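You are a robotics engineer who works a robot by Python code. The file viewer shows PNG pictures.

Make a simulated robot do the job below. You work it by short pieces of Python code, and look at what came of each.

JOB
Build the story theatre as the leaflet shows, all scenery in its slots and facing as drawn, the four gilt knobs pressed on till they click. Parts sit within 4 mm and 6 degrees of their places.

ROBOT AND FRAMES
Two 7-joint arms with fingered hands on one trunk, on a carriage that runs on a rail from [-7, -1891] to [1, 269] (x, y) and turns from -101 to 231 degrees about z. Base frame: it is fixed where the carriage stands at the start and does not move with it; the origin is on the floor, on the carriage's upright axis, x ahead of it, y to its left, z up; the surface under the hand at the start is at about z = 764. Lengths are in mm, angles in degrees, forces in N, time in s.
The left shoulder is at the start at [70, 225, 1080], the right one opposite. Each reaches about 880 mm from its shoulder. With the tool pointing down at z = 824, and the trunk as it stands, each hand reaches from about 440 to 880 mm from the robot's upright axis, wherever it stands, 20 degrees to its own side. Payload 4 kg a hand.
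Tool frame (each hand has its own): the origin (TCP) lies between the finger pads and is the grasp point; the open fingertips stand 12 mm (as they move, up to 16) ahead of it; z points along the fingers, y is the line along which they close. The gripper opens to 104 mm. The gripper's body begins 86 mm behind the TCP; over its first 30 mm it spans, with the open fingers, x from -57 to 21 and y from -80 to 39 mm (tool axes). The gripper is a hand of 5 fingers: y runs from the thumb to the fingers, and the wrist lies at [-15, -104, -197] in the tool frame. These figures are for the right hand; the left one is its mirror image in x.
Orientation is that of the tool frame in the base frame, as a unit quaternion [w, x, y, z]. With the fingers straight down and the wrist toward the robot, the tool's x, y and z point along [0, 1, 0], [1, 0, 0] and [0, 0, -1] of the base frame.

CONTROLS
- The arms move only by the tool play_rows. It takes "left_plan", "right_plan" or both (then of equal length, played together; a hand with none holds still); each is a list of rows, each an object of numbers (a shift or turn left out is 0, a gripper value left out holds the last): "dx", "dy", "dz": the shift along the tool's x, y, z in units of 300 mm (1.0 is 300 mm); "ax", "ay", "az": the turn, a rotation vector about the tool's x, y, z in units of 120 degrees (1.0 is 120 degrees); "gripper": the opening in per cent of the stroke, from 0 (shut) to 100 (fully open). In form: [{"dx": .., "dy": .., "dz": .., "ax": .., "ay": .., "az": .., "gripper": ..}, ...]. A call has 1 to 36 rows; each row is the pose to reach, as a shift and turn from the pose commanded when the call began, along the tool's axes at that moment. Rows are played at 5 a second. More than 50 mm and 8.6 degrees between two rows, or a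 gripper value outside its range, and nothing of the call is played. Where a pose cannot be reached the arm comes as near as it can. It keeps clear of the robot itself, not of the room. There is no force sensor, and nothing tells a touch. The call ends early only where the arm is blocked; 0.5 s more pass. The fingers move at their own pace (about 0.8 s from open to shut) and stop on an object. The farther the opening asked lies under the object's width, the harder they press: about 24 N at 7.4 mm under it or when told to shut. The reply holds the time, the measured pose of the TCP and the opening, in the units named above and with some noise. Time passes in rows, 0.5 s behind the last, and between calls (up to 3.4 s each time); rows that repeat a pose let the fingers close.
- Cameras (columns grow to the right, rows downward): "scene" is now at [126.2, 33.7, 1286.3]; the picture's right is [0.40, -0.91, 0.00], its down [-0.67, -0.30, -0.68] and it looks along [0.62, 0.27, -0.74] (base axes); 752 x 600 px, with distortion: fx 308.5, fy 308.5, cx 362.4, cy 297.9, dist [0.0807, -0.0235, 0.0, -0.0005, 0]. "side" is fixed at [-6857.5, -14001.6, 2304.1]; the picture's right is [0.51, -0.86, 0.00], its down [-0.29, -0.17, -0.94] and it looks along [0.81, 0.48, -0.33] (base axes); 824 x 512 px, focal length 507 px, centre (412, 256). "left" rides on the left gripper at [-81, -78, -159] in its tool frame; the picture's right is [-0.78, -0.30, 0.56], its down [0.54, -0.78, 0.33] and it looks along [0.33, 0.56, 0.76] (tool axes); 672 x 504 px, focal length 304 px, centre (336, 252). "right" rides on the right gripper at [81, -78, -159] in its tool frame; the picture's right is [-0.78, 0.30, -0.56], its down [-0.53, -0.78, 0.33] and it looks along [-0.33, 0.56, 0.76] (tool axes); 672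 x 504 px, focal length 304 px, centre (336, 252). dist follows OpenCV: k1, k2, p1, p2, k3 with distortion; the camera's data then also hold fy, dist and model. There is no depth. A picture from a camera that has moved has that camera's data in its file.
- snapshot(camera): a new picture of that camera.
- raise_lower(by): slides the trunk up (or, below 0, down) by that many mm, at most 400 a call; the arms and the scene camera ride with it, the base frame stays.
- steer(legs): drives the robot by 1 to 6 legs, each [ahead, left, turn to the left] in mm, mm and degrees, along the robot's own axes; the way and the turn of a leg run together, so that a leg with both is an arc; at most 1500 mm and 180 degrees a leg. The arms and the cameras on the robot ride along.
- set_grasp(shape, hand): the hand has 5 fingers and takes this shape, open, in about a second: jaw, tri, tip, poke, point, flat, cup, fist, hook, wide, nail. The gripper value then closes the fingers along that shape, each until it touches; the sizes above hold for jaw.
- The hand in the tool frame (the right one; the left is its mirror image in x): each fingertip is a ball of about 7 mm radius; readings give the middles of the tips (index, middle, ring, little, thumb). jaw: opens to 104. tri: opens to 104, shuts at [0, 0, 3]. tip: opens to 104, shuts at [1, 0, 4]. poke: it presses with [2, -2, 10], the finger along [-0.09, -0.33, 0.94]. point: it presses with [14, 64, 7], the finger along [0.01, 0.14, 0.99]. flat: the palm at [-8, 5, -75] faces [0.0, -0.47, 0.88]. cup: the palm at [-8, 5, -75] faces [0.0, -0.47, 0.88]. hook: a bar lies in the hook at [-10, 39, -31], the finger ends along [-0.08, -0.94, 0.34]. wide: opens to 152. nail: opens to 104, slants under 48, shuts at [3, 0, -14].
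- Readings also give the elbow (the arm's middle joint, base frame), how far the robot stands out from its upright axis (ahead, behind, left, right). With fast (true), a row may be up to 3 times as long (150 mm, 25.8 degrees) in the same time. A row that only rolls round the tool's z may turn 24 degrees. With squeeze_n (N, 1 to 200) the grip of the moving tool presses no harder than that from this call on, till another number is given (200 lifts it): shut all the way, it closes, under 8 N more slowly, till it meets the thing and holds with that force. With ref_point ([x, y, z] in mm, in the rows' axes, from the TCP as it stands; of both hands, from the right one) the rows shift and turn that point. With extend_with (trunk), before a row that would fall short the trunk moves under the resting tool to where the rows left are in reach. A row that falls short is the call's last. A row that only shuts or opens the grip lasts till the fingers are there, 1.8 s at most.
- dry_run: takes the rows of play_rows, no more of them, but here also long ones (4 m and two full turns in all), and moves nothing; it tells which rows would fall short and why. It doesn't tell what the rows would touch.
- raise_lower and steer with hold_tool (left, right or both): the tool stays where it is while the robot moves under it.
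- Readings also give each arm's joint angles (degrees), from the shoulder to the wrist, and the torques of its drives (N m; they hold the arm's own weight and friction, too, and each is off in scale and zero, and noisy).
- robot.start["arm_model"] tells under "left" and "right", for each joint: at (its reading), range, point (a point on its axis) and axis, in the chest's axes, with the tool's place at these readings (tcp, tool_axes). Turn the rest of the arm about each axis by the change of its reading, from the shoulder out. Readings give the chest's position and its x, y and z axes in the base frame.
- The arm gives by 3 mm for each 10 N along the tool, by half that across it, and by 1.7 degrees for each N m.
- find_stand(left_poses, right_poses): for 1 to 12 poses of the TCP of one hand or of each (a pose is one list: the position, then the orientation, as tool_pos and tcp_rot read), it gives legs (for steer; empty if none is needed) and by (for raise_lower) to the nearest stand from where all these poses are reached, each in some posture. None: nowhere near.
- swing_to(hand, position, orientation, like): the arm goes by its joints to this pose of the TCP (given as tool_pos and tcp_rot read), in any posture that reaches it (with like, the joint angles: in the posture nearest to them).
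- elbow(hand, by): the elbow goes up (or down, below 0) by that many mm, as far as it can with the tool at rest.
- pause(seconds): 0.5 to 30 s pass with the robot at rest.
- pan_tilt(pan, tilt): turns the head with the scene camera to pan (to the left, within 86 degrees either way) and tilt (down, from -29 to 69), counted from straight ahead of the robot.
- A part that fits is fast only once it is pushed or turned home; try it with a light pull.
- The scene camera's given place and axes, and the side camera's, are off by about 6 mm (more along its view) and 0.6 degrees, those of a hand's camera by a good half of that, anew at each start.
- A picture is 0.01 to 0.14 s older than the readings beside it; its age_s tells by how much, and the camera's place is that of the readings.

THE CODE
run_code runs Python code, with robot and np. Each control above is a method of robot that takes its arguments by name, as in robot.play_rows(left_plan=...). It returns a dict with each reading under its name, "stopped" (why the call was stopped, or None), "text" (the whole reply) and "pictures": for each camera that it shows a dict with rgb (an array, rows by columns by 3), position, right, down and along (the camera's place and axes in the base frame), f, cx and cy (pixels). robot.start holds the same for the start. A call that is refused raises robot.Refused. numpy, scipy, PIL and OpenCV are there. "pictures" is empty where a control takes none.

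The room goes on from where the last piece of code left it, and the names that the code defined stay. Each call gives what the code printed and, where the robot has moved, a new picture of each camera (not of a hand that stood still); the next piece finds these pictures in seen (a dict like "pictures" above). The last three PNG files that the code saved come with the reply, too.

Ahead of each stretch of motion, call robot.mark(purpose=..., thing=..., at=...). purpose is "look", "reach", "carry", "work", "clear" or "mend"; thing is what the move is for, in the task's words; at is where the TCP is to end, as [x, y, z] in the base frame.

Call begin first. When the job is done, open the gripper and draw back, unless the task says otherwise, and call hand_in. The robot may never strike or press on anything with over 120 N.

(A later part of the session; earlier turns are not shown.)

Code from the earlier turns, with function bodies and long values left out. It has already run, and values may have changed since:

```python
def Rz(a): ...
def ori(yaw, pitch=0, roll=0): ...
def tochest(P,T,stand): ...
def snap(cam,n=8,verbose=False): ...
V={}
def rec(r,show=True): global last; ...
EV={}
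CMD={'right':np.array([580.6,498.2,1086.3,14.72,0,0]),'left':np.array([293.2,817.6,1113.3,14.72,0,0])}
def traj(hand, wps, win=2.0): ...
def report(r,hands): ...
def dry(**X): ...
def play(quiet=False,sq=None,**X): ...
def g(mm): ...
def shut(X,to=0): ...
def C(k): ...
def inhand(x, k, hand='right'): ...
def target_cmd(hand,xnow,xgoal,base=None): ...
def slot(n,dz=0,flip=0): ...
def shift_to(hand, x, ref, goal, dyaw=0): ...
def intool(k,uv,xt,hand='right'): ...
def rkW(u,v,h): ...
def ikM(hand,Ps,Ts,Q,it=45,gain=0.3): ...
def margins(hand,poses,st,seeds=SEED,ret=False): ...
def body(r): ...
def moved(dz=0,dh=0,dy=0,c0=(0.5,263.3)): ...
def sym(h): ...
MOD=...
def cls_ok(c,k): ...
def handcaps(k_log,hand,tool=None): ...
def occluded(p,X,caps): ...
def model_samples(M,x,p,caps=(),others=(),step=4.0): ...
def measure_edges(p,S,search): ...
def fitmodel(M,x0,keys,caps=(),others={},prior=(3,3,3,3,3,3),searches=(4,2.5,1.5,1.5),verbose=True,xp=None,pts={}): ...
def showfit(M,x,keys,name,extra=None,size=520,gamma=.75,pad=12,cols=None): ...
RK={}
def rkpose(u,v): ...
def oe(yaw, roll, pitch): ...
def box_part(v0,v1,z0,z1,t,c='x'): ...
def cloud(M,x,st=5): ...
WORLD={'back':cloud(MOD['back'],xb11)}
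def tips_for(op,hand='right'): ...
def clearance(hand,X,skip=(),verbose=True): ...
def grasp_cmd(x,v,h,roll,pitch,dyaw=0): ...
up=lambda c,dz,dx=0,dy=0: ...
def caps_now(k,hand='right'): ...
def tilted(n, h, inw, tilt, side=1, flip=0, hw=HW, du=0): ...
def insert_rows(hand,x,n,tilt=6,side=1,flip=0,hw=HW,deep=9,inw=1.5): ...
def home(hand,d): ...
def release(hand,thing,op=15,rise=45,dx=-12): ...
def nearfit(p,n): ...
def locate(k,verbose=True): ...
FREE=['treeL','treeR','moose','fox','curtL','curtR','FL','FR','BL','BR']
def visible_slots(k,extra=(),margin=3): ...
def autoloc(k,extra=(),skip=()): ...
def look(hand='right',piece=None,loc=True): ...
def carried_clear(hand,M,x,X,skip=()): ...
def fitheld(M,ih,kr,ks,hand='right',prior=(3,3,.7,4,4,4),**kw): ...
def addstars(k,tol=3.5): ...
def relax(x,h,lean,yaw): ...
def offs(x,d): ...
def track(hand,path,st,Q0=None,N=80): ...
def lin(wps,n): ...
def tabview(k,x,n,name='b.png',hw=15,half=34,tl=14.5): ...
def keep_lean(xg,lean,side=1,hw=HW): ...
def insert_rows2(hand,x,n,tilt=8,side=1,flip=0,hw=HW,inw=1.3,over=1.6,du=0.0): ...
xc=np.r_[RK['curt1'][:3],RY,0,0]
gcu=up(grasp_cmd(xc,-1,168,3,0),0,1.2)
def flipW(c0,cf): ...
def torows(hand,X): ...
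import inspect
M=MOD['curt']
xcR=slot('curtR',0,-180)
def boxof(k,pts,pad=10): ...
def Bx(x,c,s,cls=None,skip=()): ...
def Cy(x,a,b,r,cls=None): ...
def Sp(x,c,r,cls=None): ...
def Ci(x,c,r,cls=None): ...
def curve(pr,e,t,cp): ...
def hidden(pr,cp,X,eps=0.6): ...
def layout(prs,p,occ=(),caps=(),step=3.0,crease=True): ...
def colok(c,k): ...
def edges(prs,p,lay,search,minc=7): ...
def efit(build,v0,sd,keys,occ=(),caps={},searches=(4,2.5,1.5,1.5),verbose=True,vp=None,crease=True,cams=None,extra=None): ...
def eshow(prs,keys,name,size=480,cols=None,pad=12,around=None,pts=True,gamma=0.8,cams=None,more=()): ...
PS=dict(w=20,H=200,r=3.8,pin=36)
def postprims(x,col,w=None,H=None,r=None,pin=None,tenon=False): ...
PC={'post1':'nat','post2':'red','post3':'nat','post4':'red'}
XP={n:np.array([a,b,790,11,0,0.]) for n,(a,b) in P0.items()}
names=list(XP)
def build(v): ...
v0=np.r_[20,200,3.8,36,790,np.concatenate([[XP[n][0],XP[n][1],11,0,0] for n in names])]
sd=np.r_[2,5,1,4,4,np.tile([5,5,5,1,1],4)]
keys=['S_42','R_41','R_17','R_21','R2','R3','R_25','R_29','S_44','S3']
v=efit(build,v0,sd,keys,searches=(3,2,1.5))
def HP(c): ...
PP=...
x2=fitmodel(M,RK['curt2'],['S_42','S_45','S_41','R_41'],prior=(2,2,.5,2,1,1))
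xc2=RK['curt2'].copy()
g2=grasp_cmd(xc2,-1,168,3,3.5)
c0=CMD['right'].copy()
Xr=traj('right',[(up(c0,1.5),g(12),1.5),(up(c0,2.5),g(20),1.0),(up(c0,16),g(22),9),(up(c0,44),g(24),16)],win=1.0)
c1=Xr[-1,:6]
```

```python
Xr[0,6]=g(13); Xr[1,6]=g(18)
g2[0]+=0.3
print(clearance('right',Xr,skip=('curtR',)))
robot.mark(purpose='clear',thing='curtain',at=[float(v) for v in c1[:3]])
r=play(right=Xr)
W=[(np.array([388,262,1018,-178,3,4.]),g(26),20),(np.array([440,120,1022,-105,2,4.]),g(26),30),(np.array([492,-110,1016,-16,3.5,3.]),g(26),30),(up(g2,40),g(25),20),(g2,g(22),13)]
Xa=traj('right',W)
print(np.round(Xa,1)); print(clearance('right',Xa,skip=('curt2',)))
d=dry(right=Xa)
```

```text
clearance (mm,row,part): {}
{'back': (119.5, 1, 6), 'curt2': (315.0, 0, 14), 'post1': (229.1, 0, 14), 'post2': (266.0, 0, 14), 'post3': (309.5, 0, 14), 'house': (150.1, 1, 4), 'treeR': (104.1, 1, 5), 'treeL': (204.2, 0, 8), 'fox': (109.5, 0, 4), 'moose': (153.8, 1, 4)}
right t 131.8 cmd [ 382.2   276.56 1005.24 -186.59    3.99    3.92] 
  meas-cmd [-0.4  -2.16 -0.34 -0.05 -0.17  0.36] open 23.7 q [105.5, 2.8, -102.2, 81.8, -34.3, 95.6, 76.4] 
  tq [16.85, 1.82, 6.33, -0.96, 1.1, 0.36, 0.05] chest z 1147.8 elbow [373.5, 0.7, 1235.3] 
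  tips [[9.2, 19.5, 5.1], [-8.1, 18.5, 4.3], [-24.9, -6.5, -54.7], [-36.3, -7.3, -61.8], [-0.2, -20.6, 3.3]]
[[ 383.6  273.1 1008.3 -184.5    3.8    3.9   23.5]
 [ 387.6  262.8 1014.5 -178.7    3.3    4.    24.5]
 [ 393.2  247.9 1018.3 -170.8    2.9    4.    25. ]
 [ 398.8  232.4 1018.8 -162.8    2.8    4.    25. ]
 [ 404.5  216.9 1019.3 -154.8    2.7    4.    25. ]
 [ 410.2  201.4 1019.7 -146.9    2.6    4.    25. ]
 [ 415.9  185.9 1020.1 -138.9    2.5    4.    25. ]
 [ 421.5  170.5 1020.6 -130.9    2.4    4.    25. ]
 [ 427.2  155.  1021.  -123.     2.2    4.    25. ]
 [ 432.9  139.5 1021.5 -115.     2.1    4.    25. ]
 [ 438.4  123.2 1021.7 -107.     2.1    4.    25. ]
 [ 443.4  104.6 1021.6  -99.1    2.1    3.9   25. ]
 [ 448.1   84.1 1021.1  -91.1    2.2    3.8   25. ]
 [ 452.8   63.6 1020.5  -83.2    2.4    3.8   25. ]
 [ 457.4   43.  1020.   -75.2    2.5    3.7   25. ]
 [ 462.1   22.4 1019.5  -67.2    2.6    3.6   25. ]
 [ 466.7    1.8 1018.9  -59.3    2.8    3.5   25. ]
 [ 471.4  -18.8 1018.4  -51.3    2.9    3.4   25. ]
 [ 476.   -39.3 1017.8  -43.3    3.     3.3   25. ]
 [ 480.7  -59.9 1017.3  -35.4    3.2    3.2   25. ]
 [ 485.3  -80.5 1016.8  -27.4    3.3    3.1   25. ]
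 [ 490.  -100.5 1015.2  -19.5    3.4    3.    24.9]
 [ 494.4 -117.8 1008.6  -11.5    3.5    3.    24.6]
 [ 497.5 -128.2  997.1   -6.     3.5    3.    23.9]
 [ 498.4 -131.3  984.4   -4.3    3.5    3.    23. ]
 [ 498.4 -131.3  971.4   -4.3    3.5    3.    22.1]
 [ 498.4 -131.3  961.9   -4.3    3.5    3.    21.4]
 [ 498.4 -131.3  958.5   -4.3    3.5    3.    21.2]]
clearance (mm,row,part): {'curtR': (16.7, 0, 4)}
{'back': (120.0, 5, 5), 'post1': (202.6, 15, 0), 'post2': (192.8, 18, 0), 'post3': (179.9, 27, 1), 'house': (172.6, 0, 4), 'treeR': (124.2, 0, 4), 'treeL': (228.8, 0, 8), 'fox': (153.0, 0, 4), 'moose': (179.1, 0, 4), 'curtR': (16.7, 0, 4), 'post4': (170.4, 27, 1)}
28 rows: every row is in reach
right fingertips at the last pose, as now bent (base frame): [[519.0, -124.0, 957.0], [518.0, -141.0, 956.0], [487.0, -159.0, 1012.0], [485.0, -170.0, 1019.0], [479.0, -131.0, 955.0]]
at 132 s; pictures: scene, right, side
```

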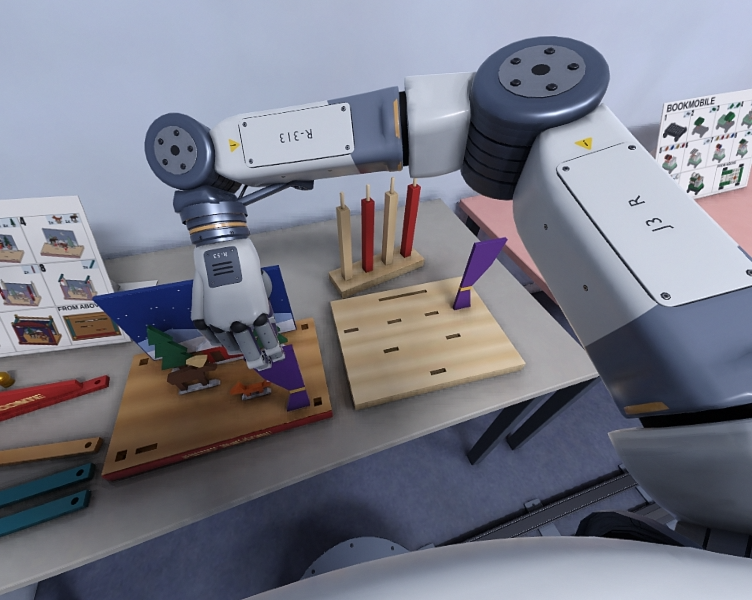

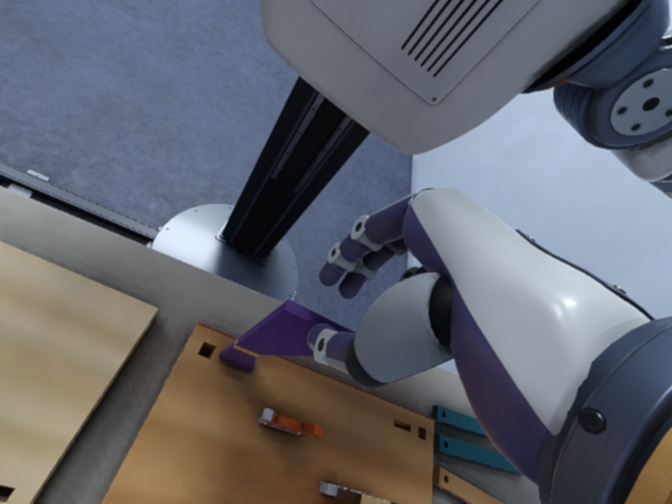

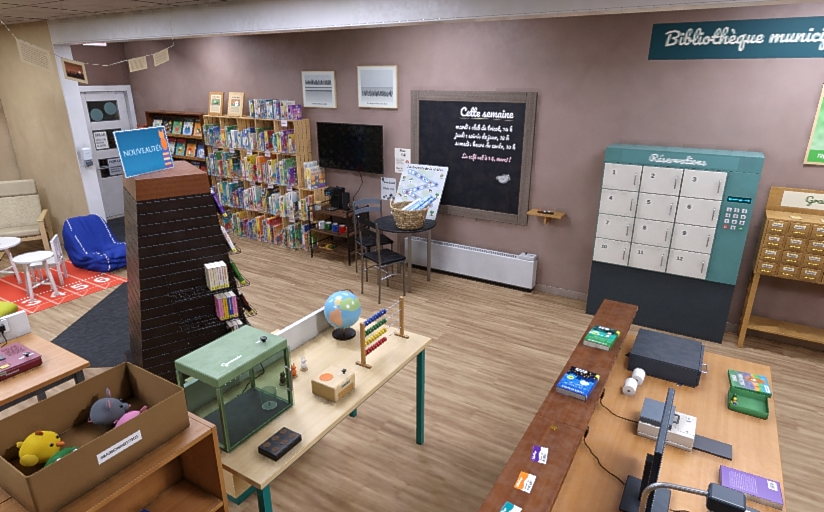

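```python
robot.mark(purpose='reach',thing='curtain',at=[float(v) for v in g2[:3]])
r=play(right=shut(Xa),sq=8)
kr,ks=look('right')
ih=inhand(xc2,kr)
x=fitheld(M,ih,kr,ks)
xx=fitmodel(M,xcR,[ks],prior=(.5,.5,2,1,2,2))
```

```text
right t 139.1 cmd [ 498.44 -131.34  958.53   -4.28    3.5     3.01] 
  meas-cmd [ 0.26  0.34  0.77  0.14 -0.03 -0.12] open 4.1 q [121.1, 75.5, -125.0, 116.3, -112.4, 50.0, -131.5] 
  tq [9.96, -4.09, 7.46, -0.31, -0.42, -0.65, 0.07] chest z 1146.3 elbow [100.6, -298.4, 1188.4] 
  tips [[8.7, 9.0, 4.1], [-8.4, 9.8, 3.7], [-25.5, -6.8, -60.7], [-36.3, -6.9, -65.7], [0.6, -9.1, 3.0]]
['curtL', 'FL', 'FR', 'BR'] S_46 e [ 0.    0.11 -0.04  0.01  0.   -0.01] n 4 rms px 0.03
  {'R_46': (66, 0.18), 'S_46': (34, 0.24)} 
  pose [ 496.77 -127.6   791.59   -1.61    0.41    0.56] sd [0.2  0.27 0.72 0.35 0.12 0.12]
  pred [ 498.22 -130.35  790.53   -4.1     0.      0.  ] tool [ 497.6  -130.59  959.15   -4.2     3.44    3.  ]
  {'S_46': (48, 0.3)} 
  pose [ 383.15  273.79  793.03 -184.67   -0.68   -0.22] sd [0.62 0.37 1.48 0.78 0.26 0.2 ]
at 139 s; pictures: scene, right, side
```

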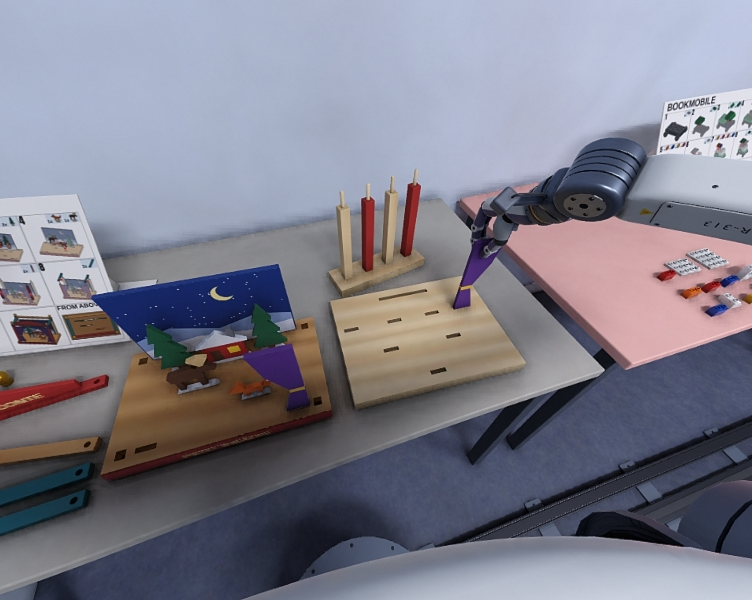

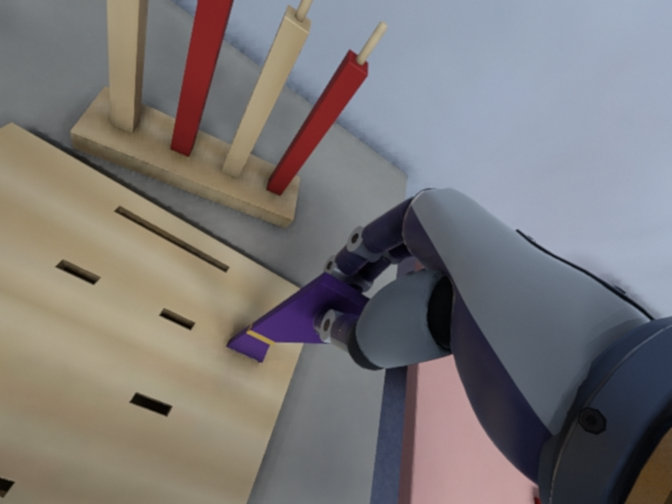

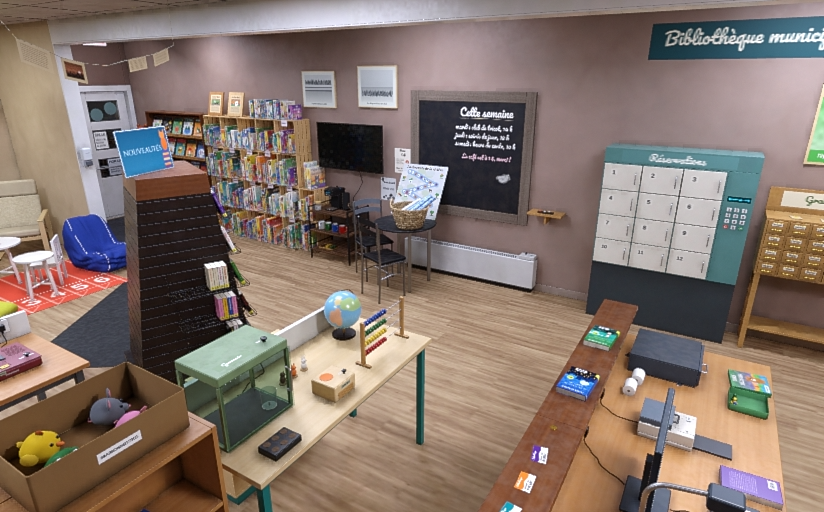

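```python
x=xc2.copy(); x[3]=-2.5
ih=inhand(x,kr)
WORLD.pop('curt2',None)
c0=CMD['right'].copy()
cA=np.array([440,-75,1092,-24,3.5,5.])
Xb=traj('right',[(up(c0,26),None,10),(up(c0,55,-6),None,22),(cA,None,32)])
print(np.round(Xb,1)); print(clearance('right',Xb)); carried_clear('right',M,x,Xb)
d=dry(right=Xb)
def turned(c,dh,c0=(0.6,262.5)):
    R=Rz(dh)[:2,:2] if abs(Rz(90)[0,0])<1e-6 else Rz(np.radians(dh))[:2,:2]
    o=np.array(c,float).copy(); o[:2]=np.array(c0)+R@(o[:2]-np.array(c0)); o[3]+=dh; return o
arc=np.array([np.r_[turned(cA,a),0] for a in np.linspace(0,24,9)]); print(np.round(arc,0))
print(clearance('right',arc)); print(carried_clear('right',M,x,arc))
print(turned(CMD['left'],24))
print(robot.start['arm_model']['right'] if False else [j['range'] for j in robot.start['arm_model']['right']['joints']] if 'joints' in robot.start['arm_model']['right'] else robot.start['arm_model']['right'].keys())
```

```text
[[ 498.4 -131.3  960.9   -4.3    3.5    3.     0. ]
 [ 498.4 -131.3  967.4   -4.3    3.5    3.     0. ]
 [ 498.4 -131.3  976.9   -4.3    3.5    3.     0. ]
 [ 496.9 -131.3  990.    -4.3    3.5    3.     0. ]
 [ 492.  -128.9 1008.2   -5.1    3.5    3.1    0. ]
 [ 481.7 -119.6 1029.2   -8.4    3.5    3.4    0. ]
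 [ 467.7 -104.8 1050.6  -13.6    3.5    3.9    0. ]
 [ 453.5  -89.5 1071.8  -18.9    3.5    4.5    0. ]
 [ 443.5  -78.8 1086.7  -22.7    3.5    4.9    0. ]
 [ 440.   -75.  1092.   -24.     3.5    5.     0. ]]
clearance (mm,row,part): {}
{'post1': (248.4, 0, 1), 'post2': (211.5, 0, 1), 'post3': (186.7, 0, 1), 'post4': (178.1, 0, 1), 'treeR': (387.3, 0, 14), 'curtR': (312.4, 0, 14)}
carried clearance {}
10 rows: every row is in reach
right fingertips at the last pose, as now bent (base frame): [[453.0, -71.0, 1090.0], [447.0, -87.0, 1089.0], [419.0, -99.0, 1150.0], [414.0, -109.0, 1155.0], [433.0, -72.0, 1089.0]]
[[ 440.  -75. 1092.  -24.    4.    5.    0.]
 [ 457.  -52. 1092.  -21.    4.    5.    0.]
 [ 473.  -27. 1092.  -18.    4.    5.    0.]
 [ 487.   -2. 1092.  -15.    4.    5.    0.]
 [ 501.   24. 1092.  -12.    4.    5.    0.]
 [ 512.   50. 1092.   -9.    4.    5.    0.]
 [ 523.   77. 1092.   -6.    4.    5.    0.]
 [ 532.  105. 1092.   -3.    4.    5.    0.]
 [ 539.  133. 1092.    0.    4.    5.    0.]]
clearance (mm,row,part): {}
{'post1': (136.5, 8, 2), 'post2': (161.6, 7, 2), 'post3': (189.0, 6, 10), 'post4': (218.6, 5, 8), 'curtR': (206.4, 8, 4), 'treeR': (214.1, 8, 0), 'back': (142.1, 8, 0), 'fox': (304.1, 8, 4), 'house': (284.9, 8, 0), 'moose': (326.6, 8, 0), 'treeL': (350.7, 8, 0)}
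carried clearance {}
{'back': (86.1, 8), 'post1': (127.2, 8), 'post2': (152.5, 7), 'post3': (183.7, 6), 'post4': (217.9, 4), 'house': (192.7, 8), 'treeR': (126.7, 8), 'treeL': (288.4, 8), 'fox': (195.2, 8), 'moose': (247.3, 8), 'curtR': (175.8, 8)}
[ 264.1   831.76 1183.3    17.66    0.      0.  ]
dict_keys(['at', 'range', 'point', 'axis', 'slides', 'tcp', 'tool_axes'])
at 139 s; pictures: scene, side
```

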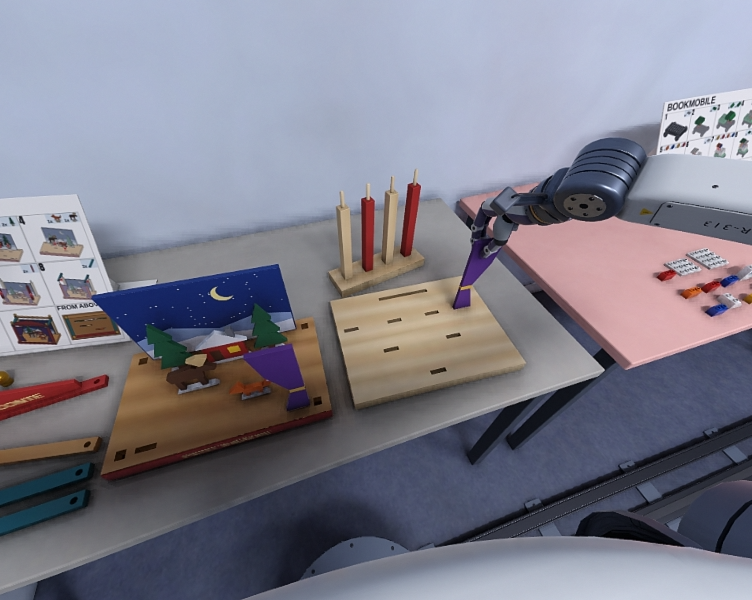

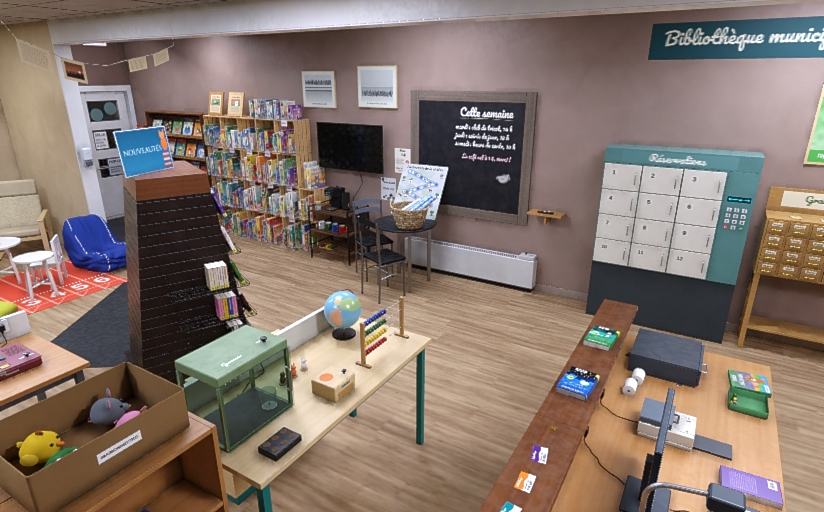

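```python
robot.mark(purpose='carry',thing='curtain',at=[398.,516.,985.])
r=play(right=Xb)
print(body(r))
print([k for k in r.keys() if 'chest' in k or 'base' in k or 'stand' in k or 'head' in k])
r0=r
r=robot.steer(legs=[[0,0,26]])
print(r['text'][:1500])
print(body(r))
```

```text
right t 141.5 cmd [ 440.   -75.  1092.   -24.     3.5    5. ] 
  meas-cmd [-0.1  -2.1   1.    0.39  0.37 -0.13] open 4.0 q [134.8, 71.2, -111.6, 129.3, -104.0, 82.1, -104.0] 
  tq [8.39, -5.56, 6.5, -1.8, -0.77, -0.39, 0.01] chest z 1146.3 elbow [106.1, -290.5, 1229.9] 
  tips [[8.7, 9.0, 4.1], [-9.2, 9.7, 3.5], [-24.9, -3.3, -66.1], [-37.2, -5.0, -71.1], [0.6, -9.1, 3.0]]
(array([  0.8, 262. ,  -6.4]), 1146.3)
['robot x, y, heading', 'stands out', 'chest position', 'chest axes', 'head pan, tilt']
time_s: 143.4
left_tool_pos: [248.7, 838.1, 1185.0]
left_tcp_rot: [0.0, 0.579, 0.816, -0.001]
left_opening: 103.7
left_shape: jaw
left_fingertips: [[-6.0, 57.7, 3.0], [10.8, 58.8, 4.1], [27.6, 60.2, 0.3], [43.3, 57.0, -19.1], [0.1, -59.2, 1.9]]
left_joint angles: [8.7, 94.5, 31.7, 107.4, 94.8, -92.0, 19.7]
left_joint torques: [5.3, 15.44, 5.7, -1.51, -0.41, 0.64, 0.08]
left_elbow: [-109.1, 828.3, 1187.2]
right_tool_pos: [544.7, 146.5, 1092.7]
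right_tcp_rot: [-0.009, 0.693, 0.719, 0.052]
right_opening: 4.0
right_shape: tri
right_fingertips: [[8.7, 9.0, 4.1], [-9.2, 9.7, 3.5], [-24.9, -3.3, -66.1], [-37.2, -5.0, -71.1], [0.6, -9.1, 3.0]]
right_joint angles: [134.8, 71.2, -111.6, 129.2, -104.0, 82.0, -104.2]
right_joint torques: [8.65, -4.84, 6.03, -1.92, -0.85, -0.47, 0.03]
right_elbow: [333.8, -187.8, 1230.1]
trunk travel left (down, up): [-641.0, 299.0]
robot x, y, heading: [2.5, 265.4, 19.3]
stands out: [519.0, 916.0, 627.0, 2281.0]
chest position: [1.6, 263.9, 1146.3]
chest axes: [[0.9433, 0.3318, -0.0001], [-0.3318, 0.9433, 0.0005], [0.0003, -0.0004, 1.0]]
head pan, tilt: [-12.0, 48.0]
(array([  2.5, 265.4,  19.3]), 1146.3)
at 143 s; pictures: scene, right, left, side
```

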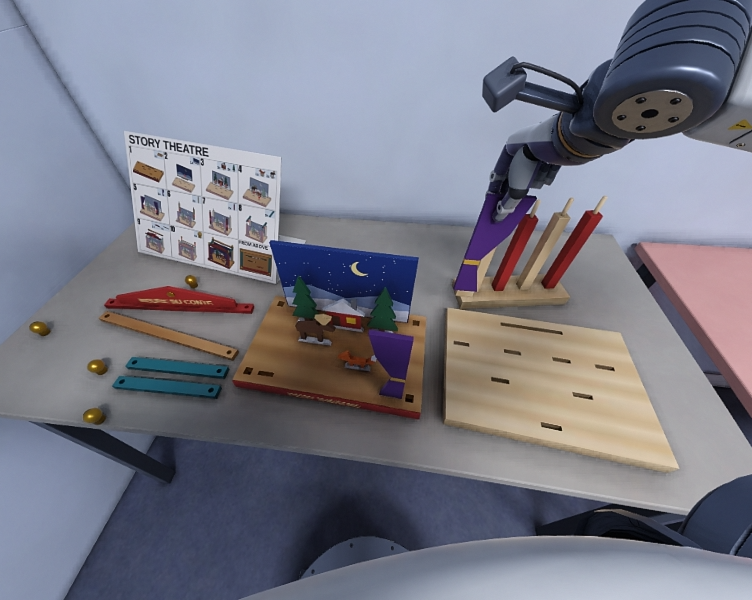

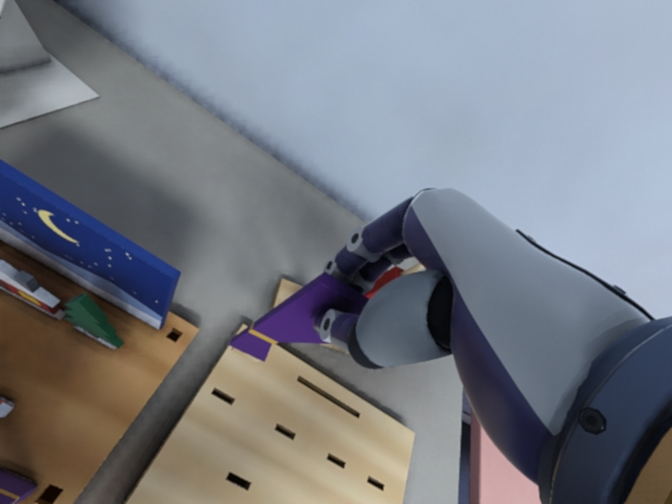

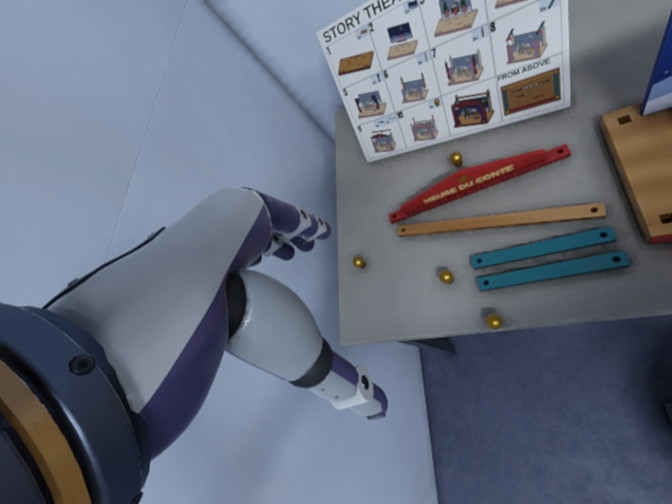

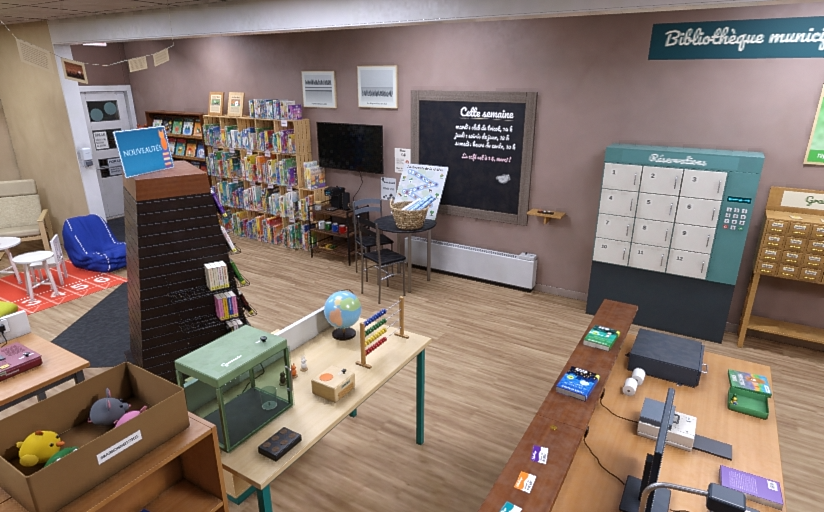

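```python
def chest(r):
    A=np.array(r['chest axes']); return np.array(r['chest position'],float),np.degrees(np.arctan2(A[0,1],A[0,0]))
def rode(r0,r1,hands=('left','right'),dz=0):
    (p0,h0),(p1,h1)=chest(r0),chest(r1); dh=h1-h0
    for h in hands:
        c=turned(CMD[h],dh,p0[:2]); c[:2]+=p1[:2]-p0[:2]; c[2]+=dz; CMD[h]=c
    print('dh',round(dh,2),'shift',p1-p0)
print(chest(r0),chest(r))
rode(r0,r); rec(r,show=False); report(r,['right','left'])
kr,ks=look('right',piece=(M,ih))
x=fitheld(M,ih,kr,ks)
V['L3']=snap('left')
print(EV.get('L3'),EV.get(ks))
showfit(M,x,[kr,ks],'a.png')
```

```text
(array([   1.3,  264.3, 1146.3]), np.float64(-6.315514654957388)) (array([   1.6,  263.9, 1146.3]), np.float64(19.379010550531085))
dh 25.69 shift [ 0.3 -0.4  0. ]
right t 143.4 cmd [ 544.03  148.36 1092.      1.69    3.5     5.  ] 
  meas-cmd [ 0.67 -1.86  0.7   0.26  0.07 -0.11] open 4.0 q [134.8, 71.2, -111.6, 129.2, -104.0, 82.0, -104.2] 
  tq [8.65, -4.84, 6.03, -1.92, -0.85, -0.47, 0.03] chest z 1146.3 elbow [333.8, -187.8, 1230.1] 
  tips [[8.7, 9.0, 4.1], [-9.2, 9.7, 3.5], [-24.9, -3.3, -66.1], [-37.2, -5.0, -71.1], [0.6, -9.1, 3.0]]
left t 143.4 cmd [ 248.3   838.77 1183.3    19.35    0.      0.  ] 
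  meas-cmd [ 0.4  -0.67  1.7  -0.07 -0.09 -0.07] open 103.7 q [8.7, 94.5, 31.7, 107.4, 94.8, -92.0, 19.7] 
  tq [5.3, 15.44, 5.7, -1.51, -0.41, 0.64, 0.08] chest z 1146.3 elbow [-109.1, 828.3, 1187.2] 
  tips [[-6.0, 57.7, 3.0], [10.8, 58.8, 4.1], [27.6, 60.2, 0.3], [43.3, 57.0, -19.1], [0.1, -59.2, 1.9]]
['BR'] R_47 e [-0.22  0.43 -0.03  0.03  0.02  0.01] n 1 rms px 0.02
['curtL', 'FL', 'FR', 'BR'] S_47 e [-0.07 -0.07  0.06 -0.02 -0.01  0.  ] n 4 rms px 0.05
  {'R_47': (68, 0.26), 'S_47': (58, 0.2)} 
  pose [544.61 154.44 925.63   3.71  -0.41   1.79] sd [0.17 0.24 0.36 0.36 0.09 0.11]
  pred [544.2  153.63 925.12   3.89  -0.19   1.87] tool [ 543.42  147.79 1093.64    2.08    3.58    4.88]
None [-0.07 -0.07  0.06 -0.02 -0.01  0.  ]
at 143 s; pictures: a.png
```

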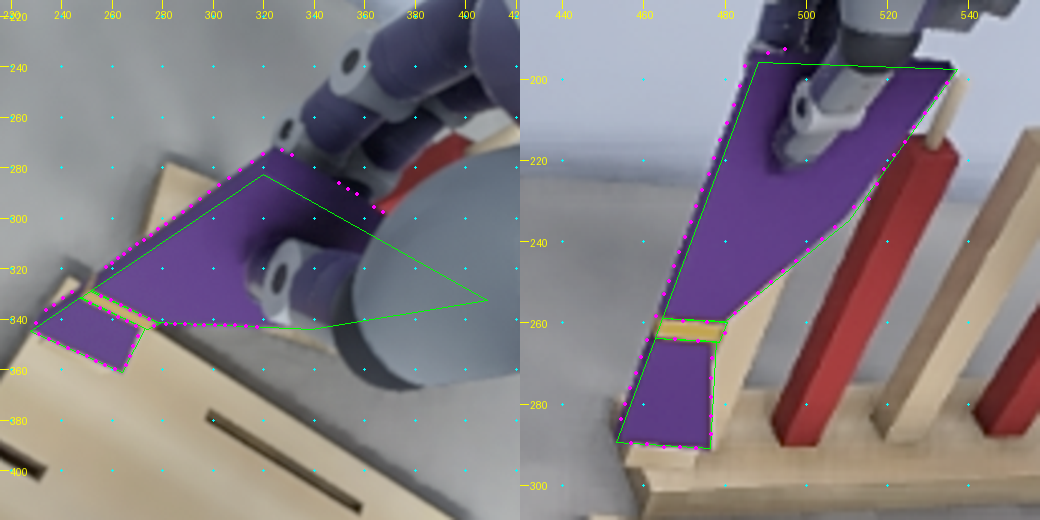

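```python
ih=inhand(x,kr)
xg=tilted('curtL',3.5,1.3,4,side=1)
cf=target_cmd('right',x,xg); print(xg,cf)
W=[(np.array([462,200,1092,-3,3.5,6.]),None,34),(np.array([445,400,1092,-5,3.5,7.]),None,42),(np.r_[cf[0]+4,cf[1]-8,1062,cf[3:]],None,36),(up(cf,22),None,22),(cf,None,8)]
Xb=traj('right',W); print(np.round(Xb,1))
print(clearance('right',Xb)); print(carried_clear('right',M,x,Xb))
d=dry(right=Xb)
```

```text
[396.98 517.72 815.57  -3.36   0.    -4.  ] [397.84 528.48 981.71  -5.05   3.28  -0.81]
[[ 536.7  153.  1092.     1.3    3.5    5.1    0. ]
 [ 516.1  165.9 1092.     0.1    3.5    5.3    0. ]
 [ 487.9  183.9 1092.    -1.5    3.5    5.7    0. ]
 [ 467.2  208.9 1092.    -2.8    3.5    6.     0. ]
 [ 458.2  244.9 1092.    -3.4    3.5    6.2    0. ]
 [ 454.7  286.1 1092.    -3.9    3.5    6.4    0. ]
 [ 451.2  327.3 1092.    -4.3    3.5    6.6    0. ]
 [ 447.5  368.4 1091.8   -4.7    3.5    6.8    0. ]
 [ 440.9  406.3 1088.8   -4.9    3.5    6.1    0. ]
 [ 430.6  440.2 1082.    -5.     3.4    4.4    0. ]
 [ 419.   472.7 1073.9   -5.     3.4    2.3    0. ]
 [ 408.2  502.7 1064.7   -5.     3.3    0.4    0. ]
 [ 401.7  520.  1049.8   -5.1    3.3   -0.7    0. ]
 [ 399.6  525.  1029.2   -5.1    3.3   -0.8    0. ]
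 [ 398.4  527.4 1010.2   -5.1    3.3   -0.8    0. ]
 [ 397.9  528.4  997.5   -5.1    3.3   -0.8    0. ]
 [ 397.8  528.5  989.5   -5.1    3.3   -0.8    0. ]
 [ 397.8  528.5  983.7   -5.1    3.3   -0.8    0. ]
 [ 397.8  528.5  981.7   -5.1    3.3   -0.8    0. ]]
clearance (mm,row,part): {}
{'back': (124.5, 1, 0), 'post1': (143.7, 0, 2), 'post2': (171.7, 0, 8), 'post3': (209.2, 0, 10), 'post4': (255.4, 0, 10), 'house': (186.2, 18, 2), 'treeR': (154.5, 5, 0), 'treeL': (129.1, 18, 2), 'fox': (198.2, 18, 2), 'moose': (138.5, 18, 2), 'curtR': (108.7, 6, 4)}
carried clearance {}
{'back': (61.9, 1), 'post1': (132.5, 0), 'post2': (167.8, 0), 'post3': (212.2, 0), 'post4': (261.5, 0), 'house': (67.5, 6), 'treeR': (54.4, 4), 'treeL': (79.9, 8), 'fox': (65.3, 7), 'moose': (35.6, 7), 'curtR': (60.2, 6)}
19 rows: every row is in reach
right fingertips at the last pose, as now bent (base frame): [[406.0, 536.0, 978.0], [404.0, 518.0, 978.0], [386.0, 504.0, 1048.0], [383.0, 493.0, 1053.0], [387.0, 528.0, 978.0]]
at 143 s; pictures: scene, side
```

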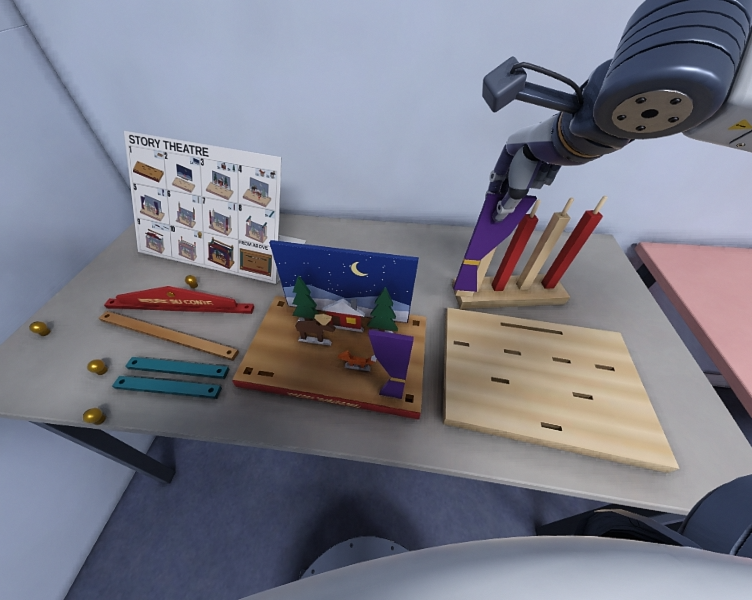

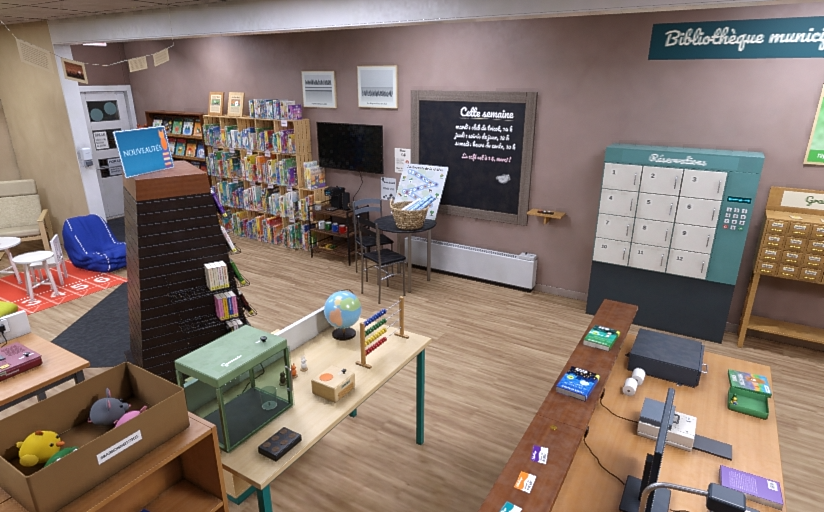

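```python
xg=tilted('curtL',3.5,1.3,4,side=-1)
cf=target_cmd('right',x,xg); print(xg,cf)
W=[(np.array([462,200,1092,-3,3.5,6.]),None,34),(np.array([445,390,1092,-5,3.5,7.]),None,42),(np.r_[cf[0]+4,cf[1]-8,1062,cf[3:]],None,36),(up(cf,22),None,22),(cf,None,8)]
Xb=traj('right',W)
print(clearance('right',Xb)); print(carried_clear('right',M,x,Xb))
d=dry(right=Xb)
assert 'every row' in d['text']
robot.mark(purpose='carry',thing='curtain',at=[float(v) for v in cf[:3]])
r=play(right=Xb)
kr,ks=look('right',piece=(M,ih))
x=fitheld(M,ih,kr,ks)
showfit(M,x,[kr,ks],'a.png')
tabview(kr,x,'curtL')
print(xg)
```

```text
[396.99 517.95 815.57  -3.36   0.     4.  ] [396.49 505.52 981.59  -5.49   3.01   7.2 ]
clearance (mm,row,part): {}
{'back': (124.7, 1, 0), 'post1': (143.2, 0, 2), 'post2': (171.3, 0, 8), 'post3': (208.8, 0, 10), 'post4': (255.0, 0, 10), 'house': (174.6, 18, 2), 'treeR': (154.3, 6, 2), 'treeL': (122.9, 18, 2), 'fox': (182.0, 18, 2), 'moose': (125.9, 18, 2), 'curtR': (108.3, 6, 4)}
carried clearance {}
{'back': (62.0, 1), 'post1': (132.0, 0), 'post2': (167.3, 0), 'post3': (211.8, 0), 'post4': (261.1, 0), 'house': (68.1, 6), 'treeR': (54.0, 5), 'treeL': (82.7, 8), 'fox': (65.2, 7), 'moose': (36.8, 8), 'curtR': (59.4, 6)}
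19 rows: every row is in reach
right fingertips at the last pose, as now bent (base frame): [[405.0, 513.0, 979.0], [403.0, 495.0, 977.0], [384.0, 472.0, 1044.0], [381.0, 460.0, 1047.0], [386.0, 506.0, 978.0]]
right t 147.5 cmd [396.49 505.52 981.59  -5.49   3.01   7.2 ] 
  meas-cmd [-1.49 -0.82 -0.79  0.33  0.33 -0.14] open 5.2 q [108.8, -1.5, -100.7, 107.5, -109.2, 96.7, -45.2] 
  tq [14.7, 2.49, 6.65, -1.2, -0.66, 0.56, 0.03] chest z 1145.0 elbow [435.4, 210.1, 1251.9] 
  tips [[8.7, 9.0, 4.1], [-8.7, 9.6, 3.0], [-24.9, -3.3, -66.1], [-37.2, -5.0, -71.1], [0.6, -9.1, 3.0]]
['FL', 'BL'] R_48 e [ 0.7  -0.22  0.03 -0.01 -0.03 -0.  ] n 2 rms px 0.03
['FR', 'BR'] S_48 e [ 0.    0.02  0.03  0.   -0.   -0.01] n 2 rms px 0.04
  {'R_48': (73, 0.25), 'S_48': (32, 0.24)} 
  pose [393.47 516.87 814.64  -4.03   0.65   3.57] sd [0.14 0.18 0.4  0.33 0.08 0.1 ]
  pred [396.22 517.54 813.67  -3.47  -0.08   3.92] tool [394.8  504.8  981.33  -5.21   3.19   7.01]
[396.99 517.95 815.57  -3.36   0.     4.  ]
at 148 s; pictures: scene, right, side, a.png, b.png
```

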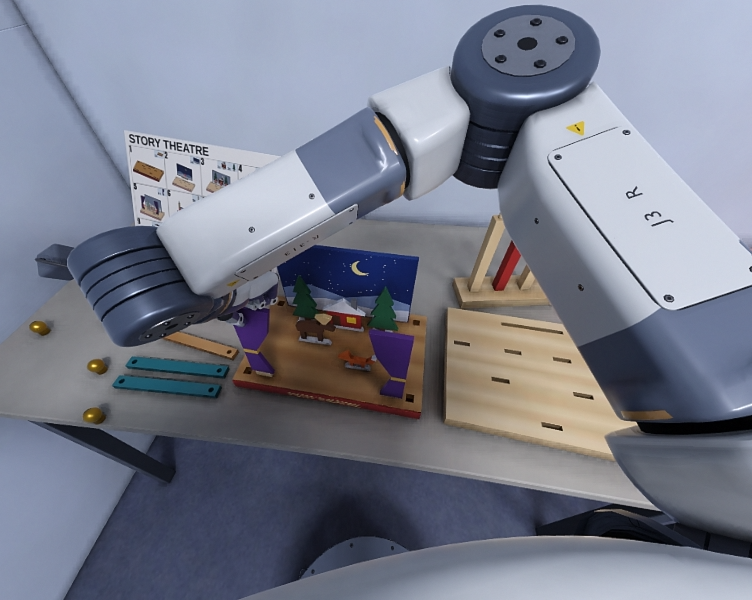

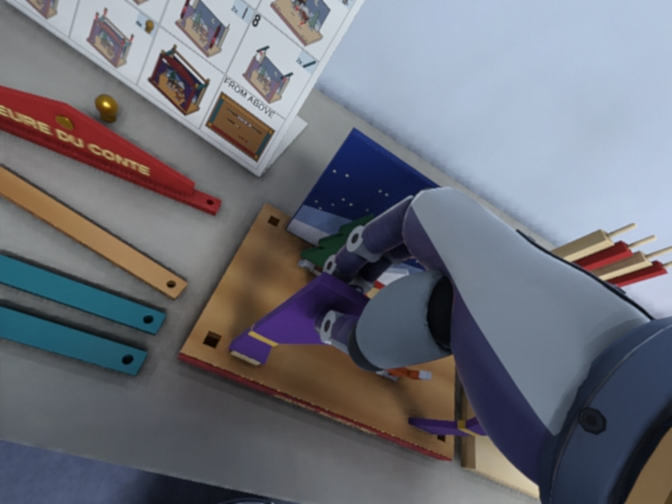

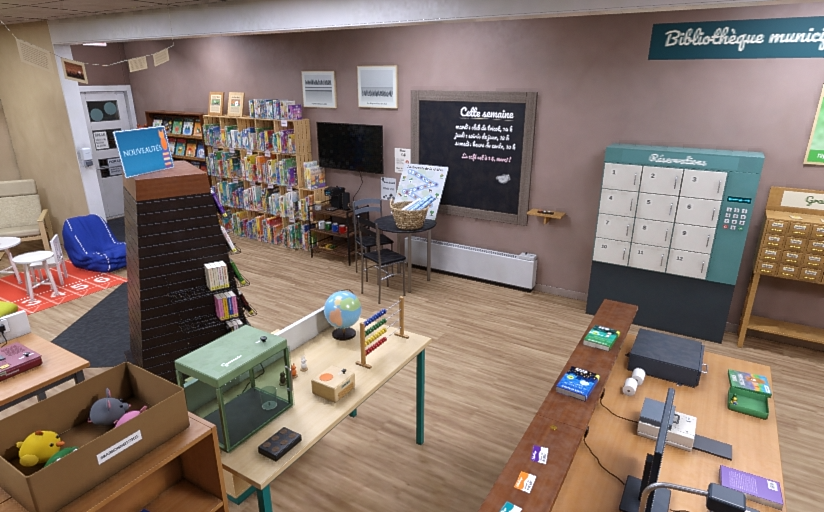

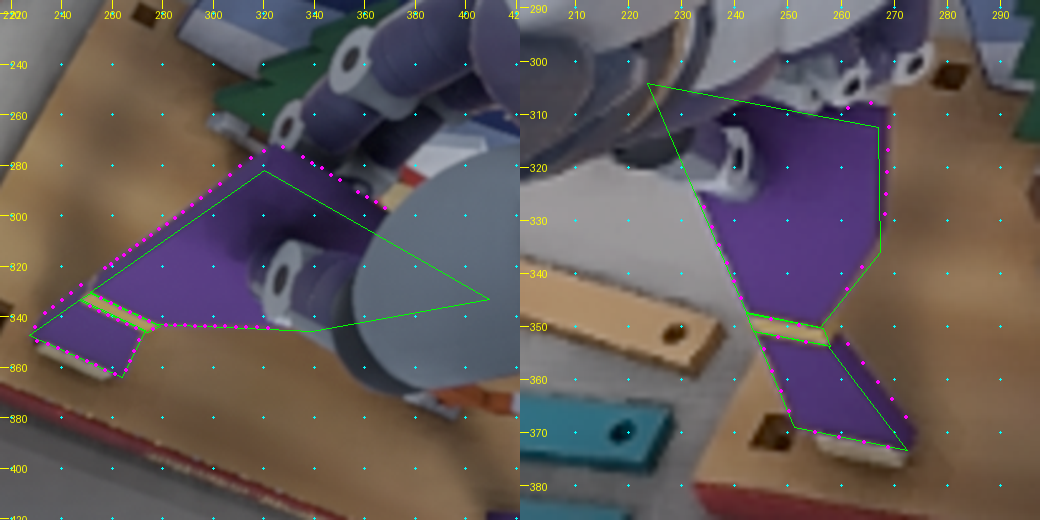

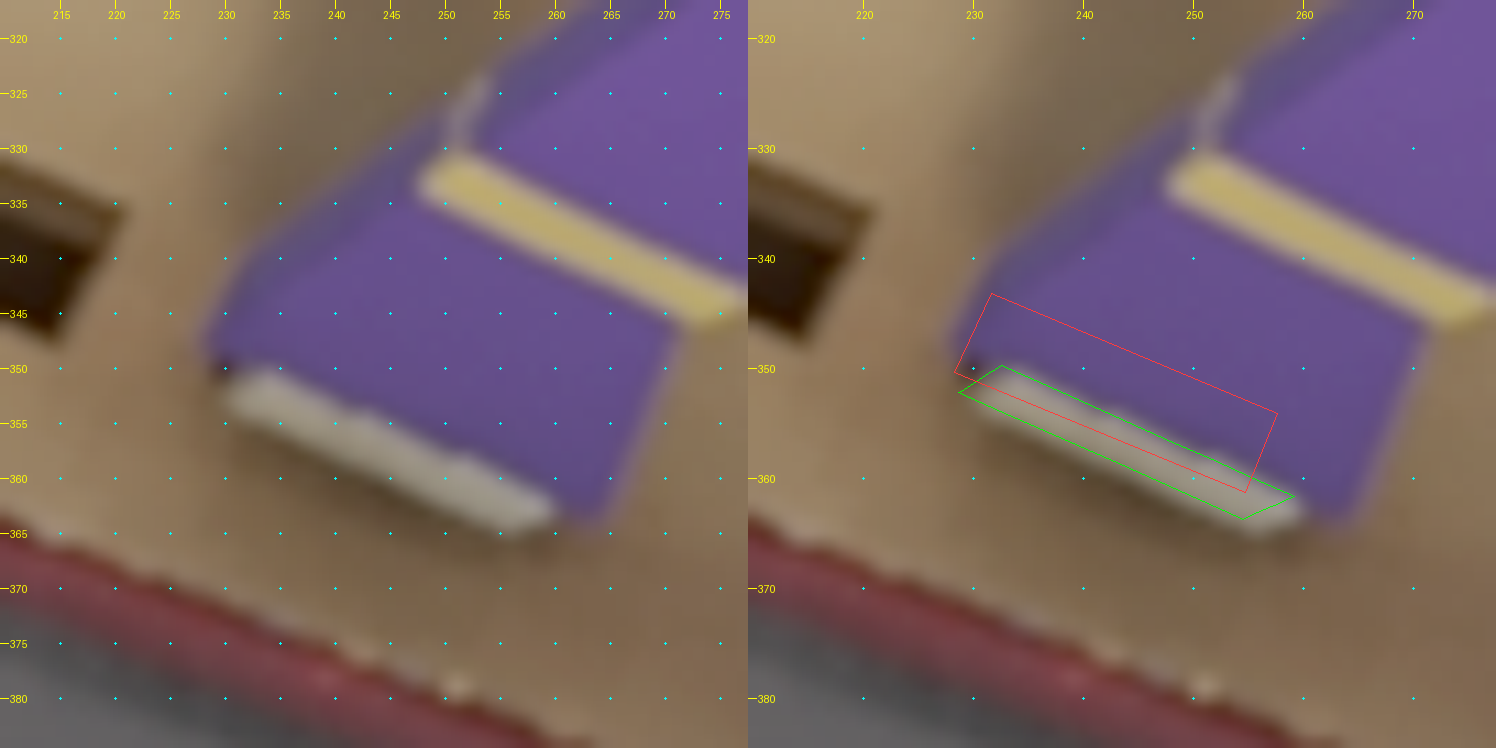

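```python
ih=inhand(x,kr)
X=insert_rows2('right',x,'curtL',tilt=4,side=-1)
print(np.round(X,2))
r=play(right=X)
kr,ks=look('right',piece=(M,ih))
x=fitheld(M,ih,kr,ks)
showfit(M,x,[kr,ks],'a.png')
print(slot('curtL'))
```

```text
[[400.27 505.36 980.43  -4.85   3.     7.63   0.  ]
 [400.27 505.36 979.73  -4.85   3.     7.63   0.  ]
 [400.27 505.36 978.13  -4.85   3.     7.63   0.  ]
 [400.25 505.06 976.93  -4.85   3.     7.63   0.  ]
 [400.17 503.76 976.73  -4.85   3.     7.63   0.  ]
 [400.1  502.46 976.43  -4.85   3.     7.63   0.  ]
 [400.29 505.68 975.57  -4.79   3.02   6.63   0.  ]
 [400.06 508.91 974.47  -4.73   3.18   5.63   0.  ]
 [399.84 512.46 973.12  -4.66   3.33   4.63   0.  ]
 [399.44 516.19 971.4   -4.6    3.55   3.63   0.  ]
 [398.86 517.02 969.41  -4.6    3.74   3.64   0.  ]]
right t 150.2 cmd [398.86 517.02 969.41  -4.6    3.74   3.64] 
  meas-cmd [-2.66 -0.52  0.09  0.42 -0.06 -0.01] open 5.0 q [102.2, -3.8, -97.5, 102.9, -113.5, 102.7, -51.1] 
  tq [15.26, 1.37, 5.71, -0.63, -0.83, 0.39, 0.05] chest z 1144.6 elbow [438.7, 225.6, 1215.4] 
  tips [[8.7, 9.0, 4.1], [-8.7, 9.6, 3.0], [-24.9, -3.3, -66.1], [-37.2, -5.0, -71.1], [-0.2, -10.2, 3.1]]
['FL', 'BL'] R_49 e [ 2.13 -0.54  0.04 -0.03 -0.05 -0.  ] n 2 rms px 0.06
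['FR', 'BR'] S_49 e [-0.08  0.    0.04 -0.   -0.   -0.01] n 2 rms px 0.04
  {'R_49': (71, 0.23), 'S_49': (33, 0.32)} 
  pose [396.72 518.95 802.53  -3.51  -0.26   0.5 ] sd [0.14 0.18 0.36 0.32 0.08 0.09]
  pred [395.32 517.76 802.18  -3.3    0.31   0.06] tool [396.41 515.98 969.3   -4.25   3.59   3.5 ]
[396.99 517.83 794.56  -3.36   0.     0.  ]
at 150 s; pictures: scene, right, side, a.png
```

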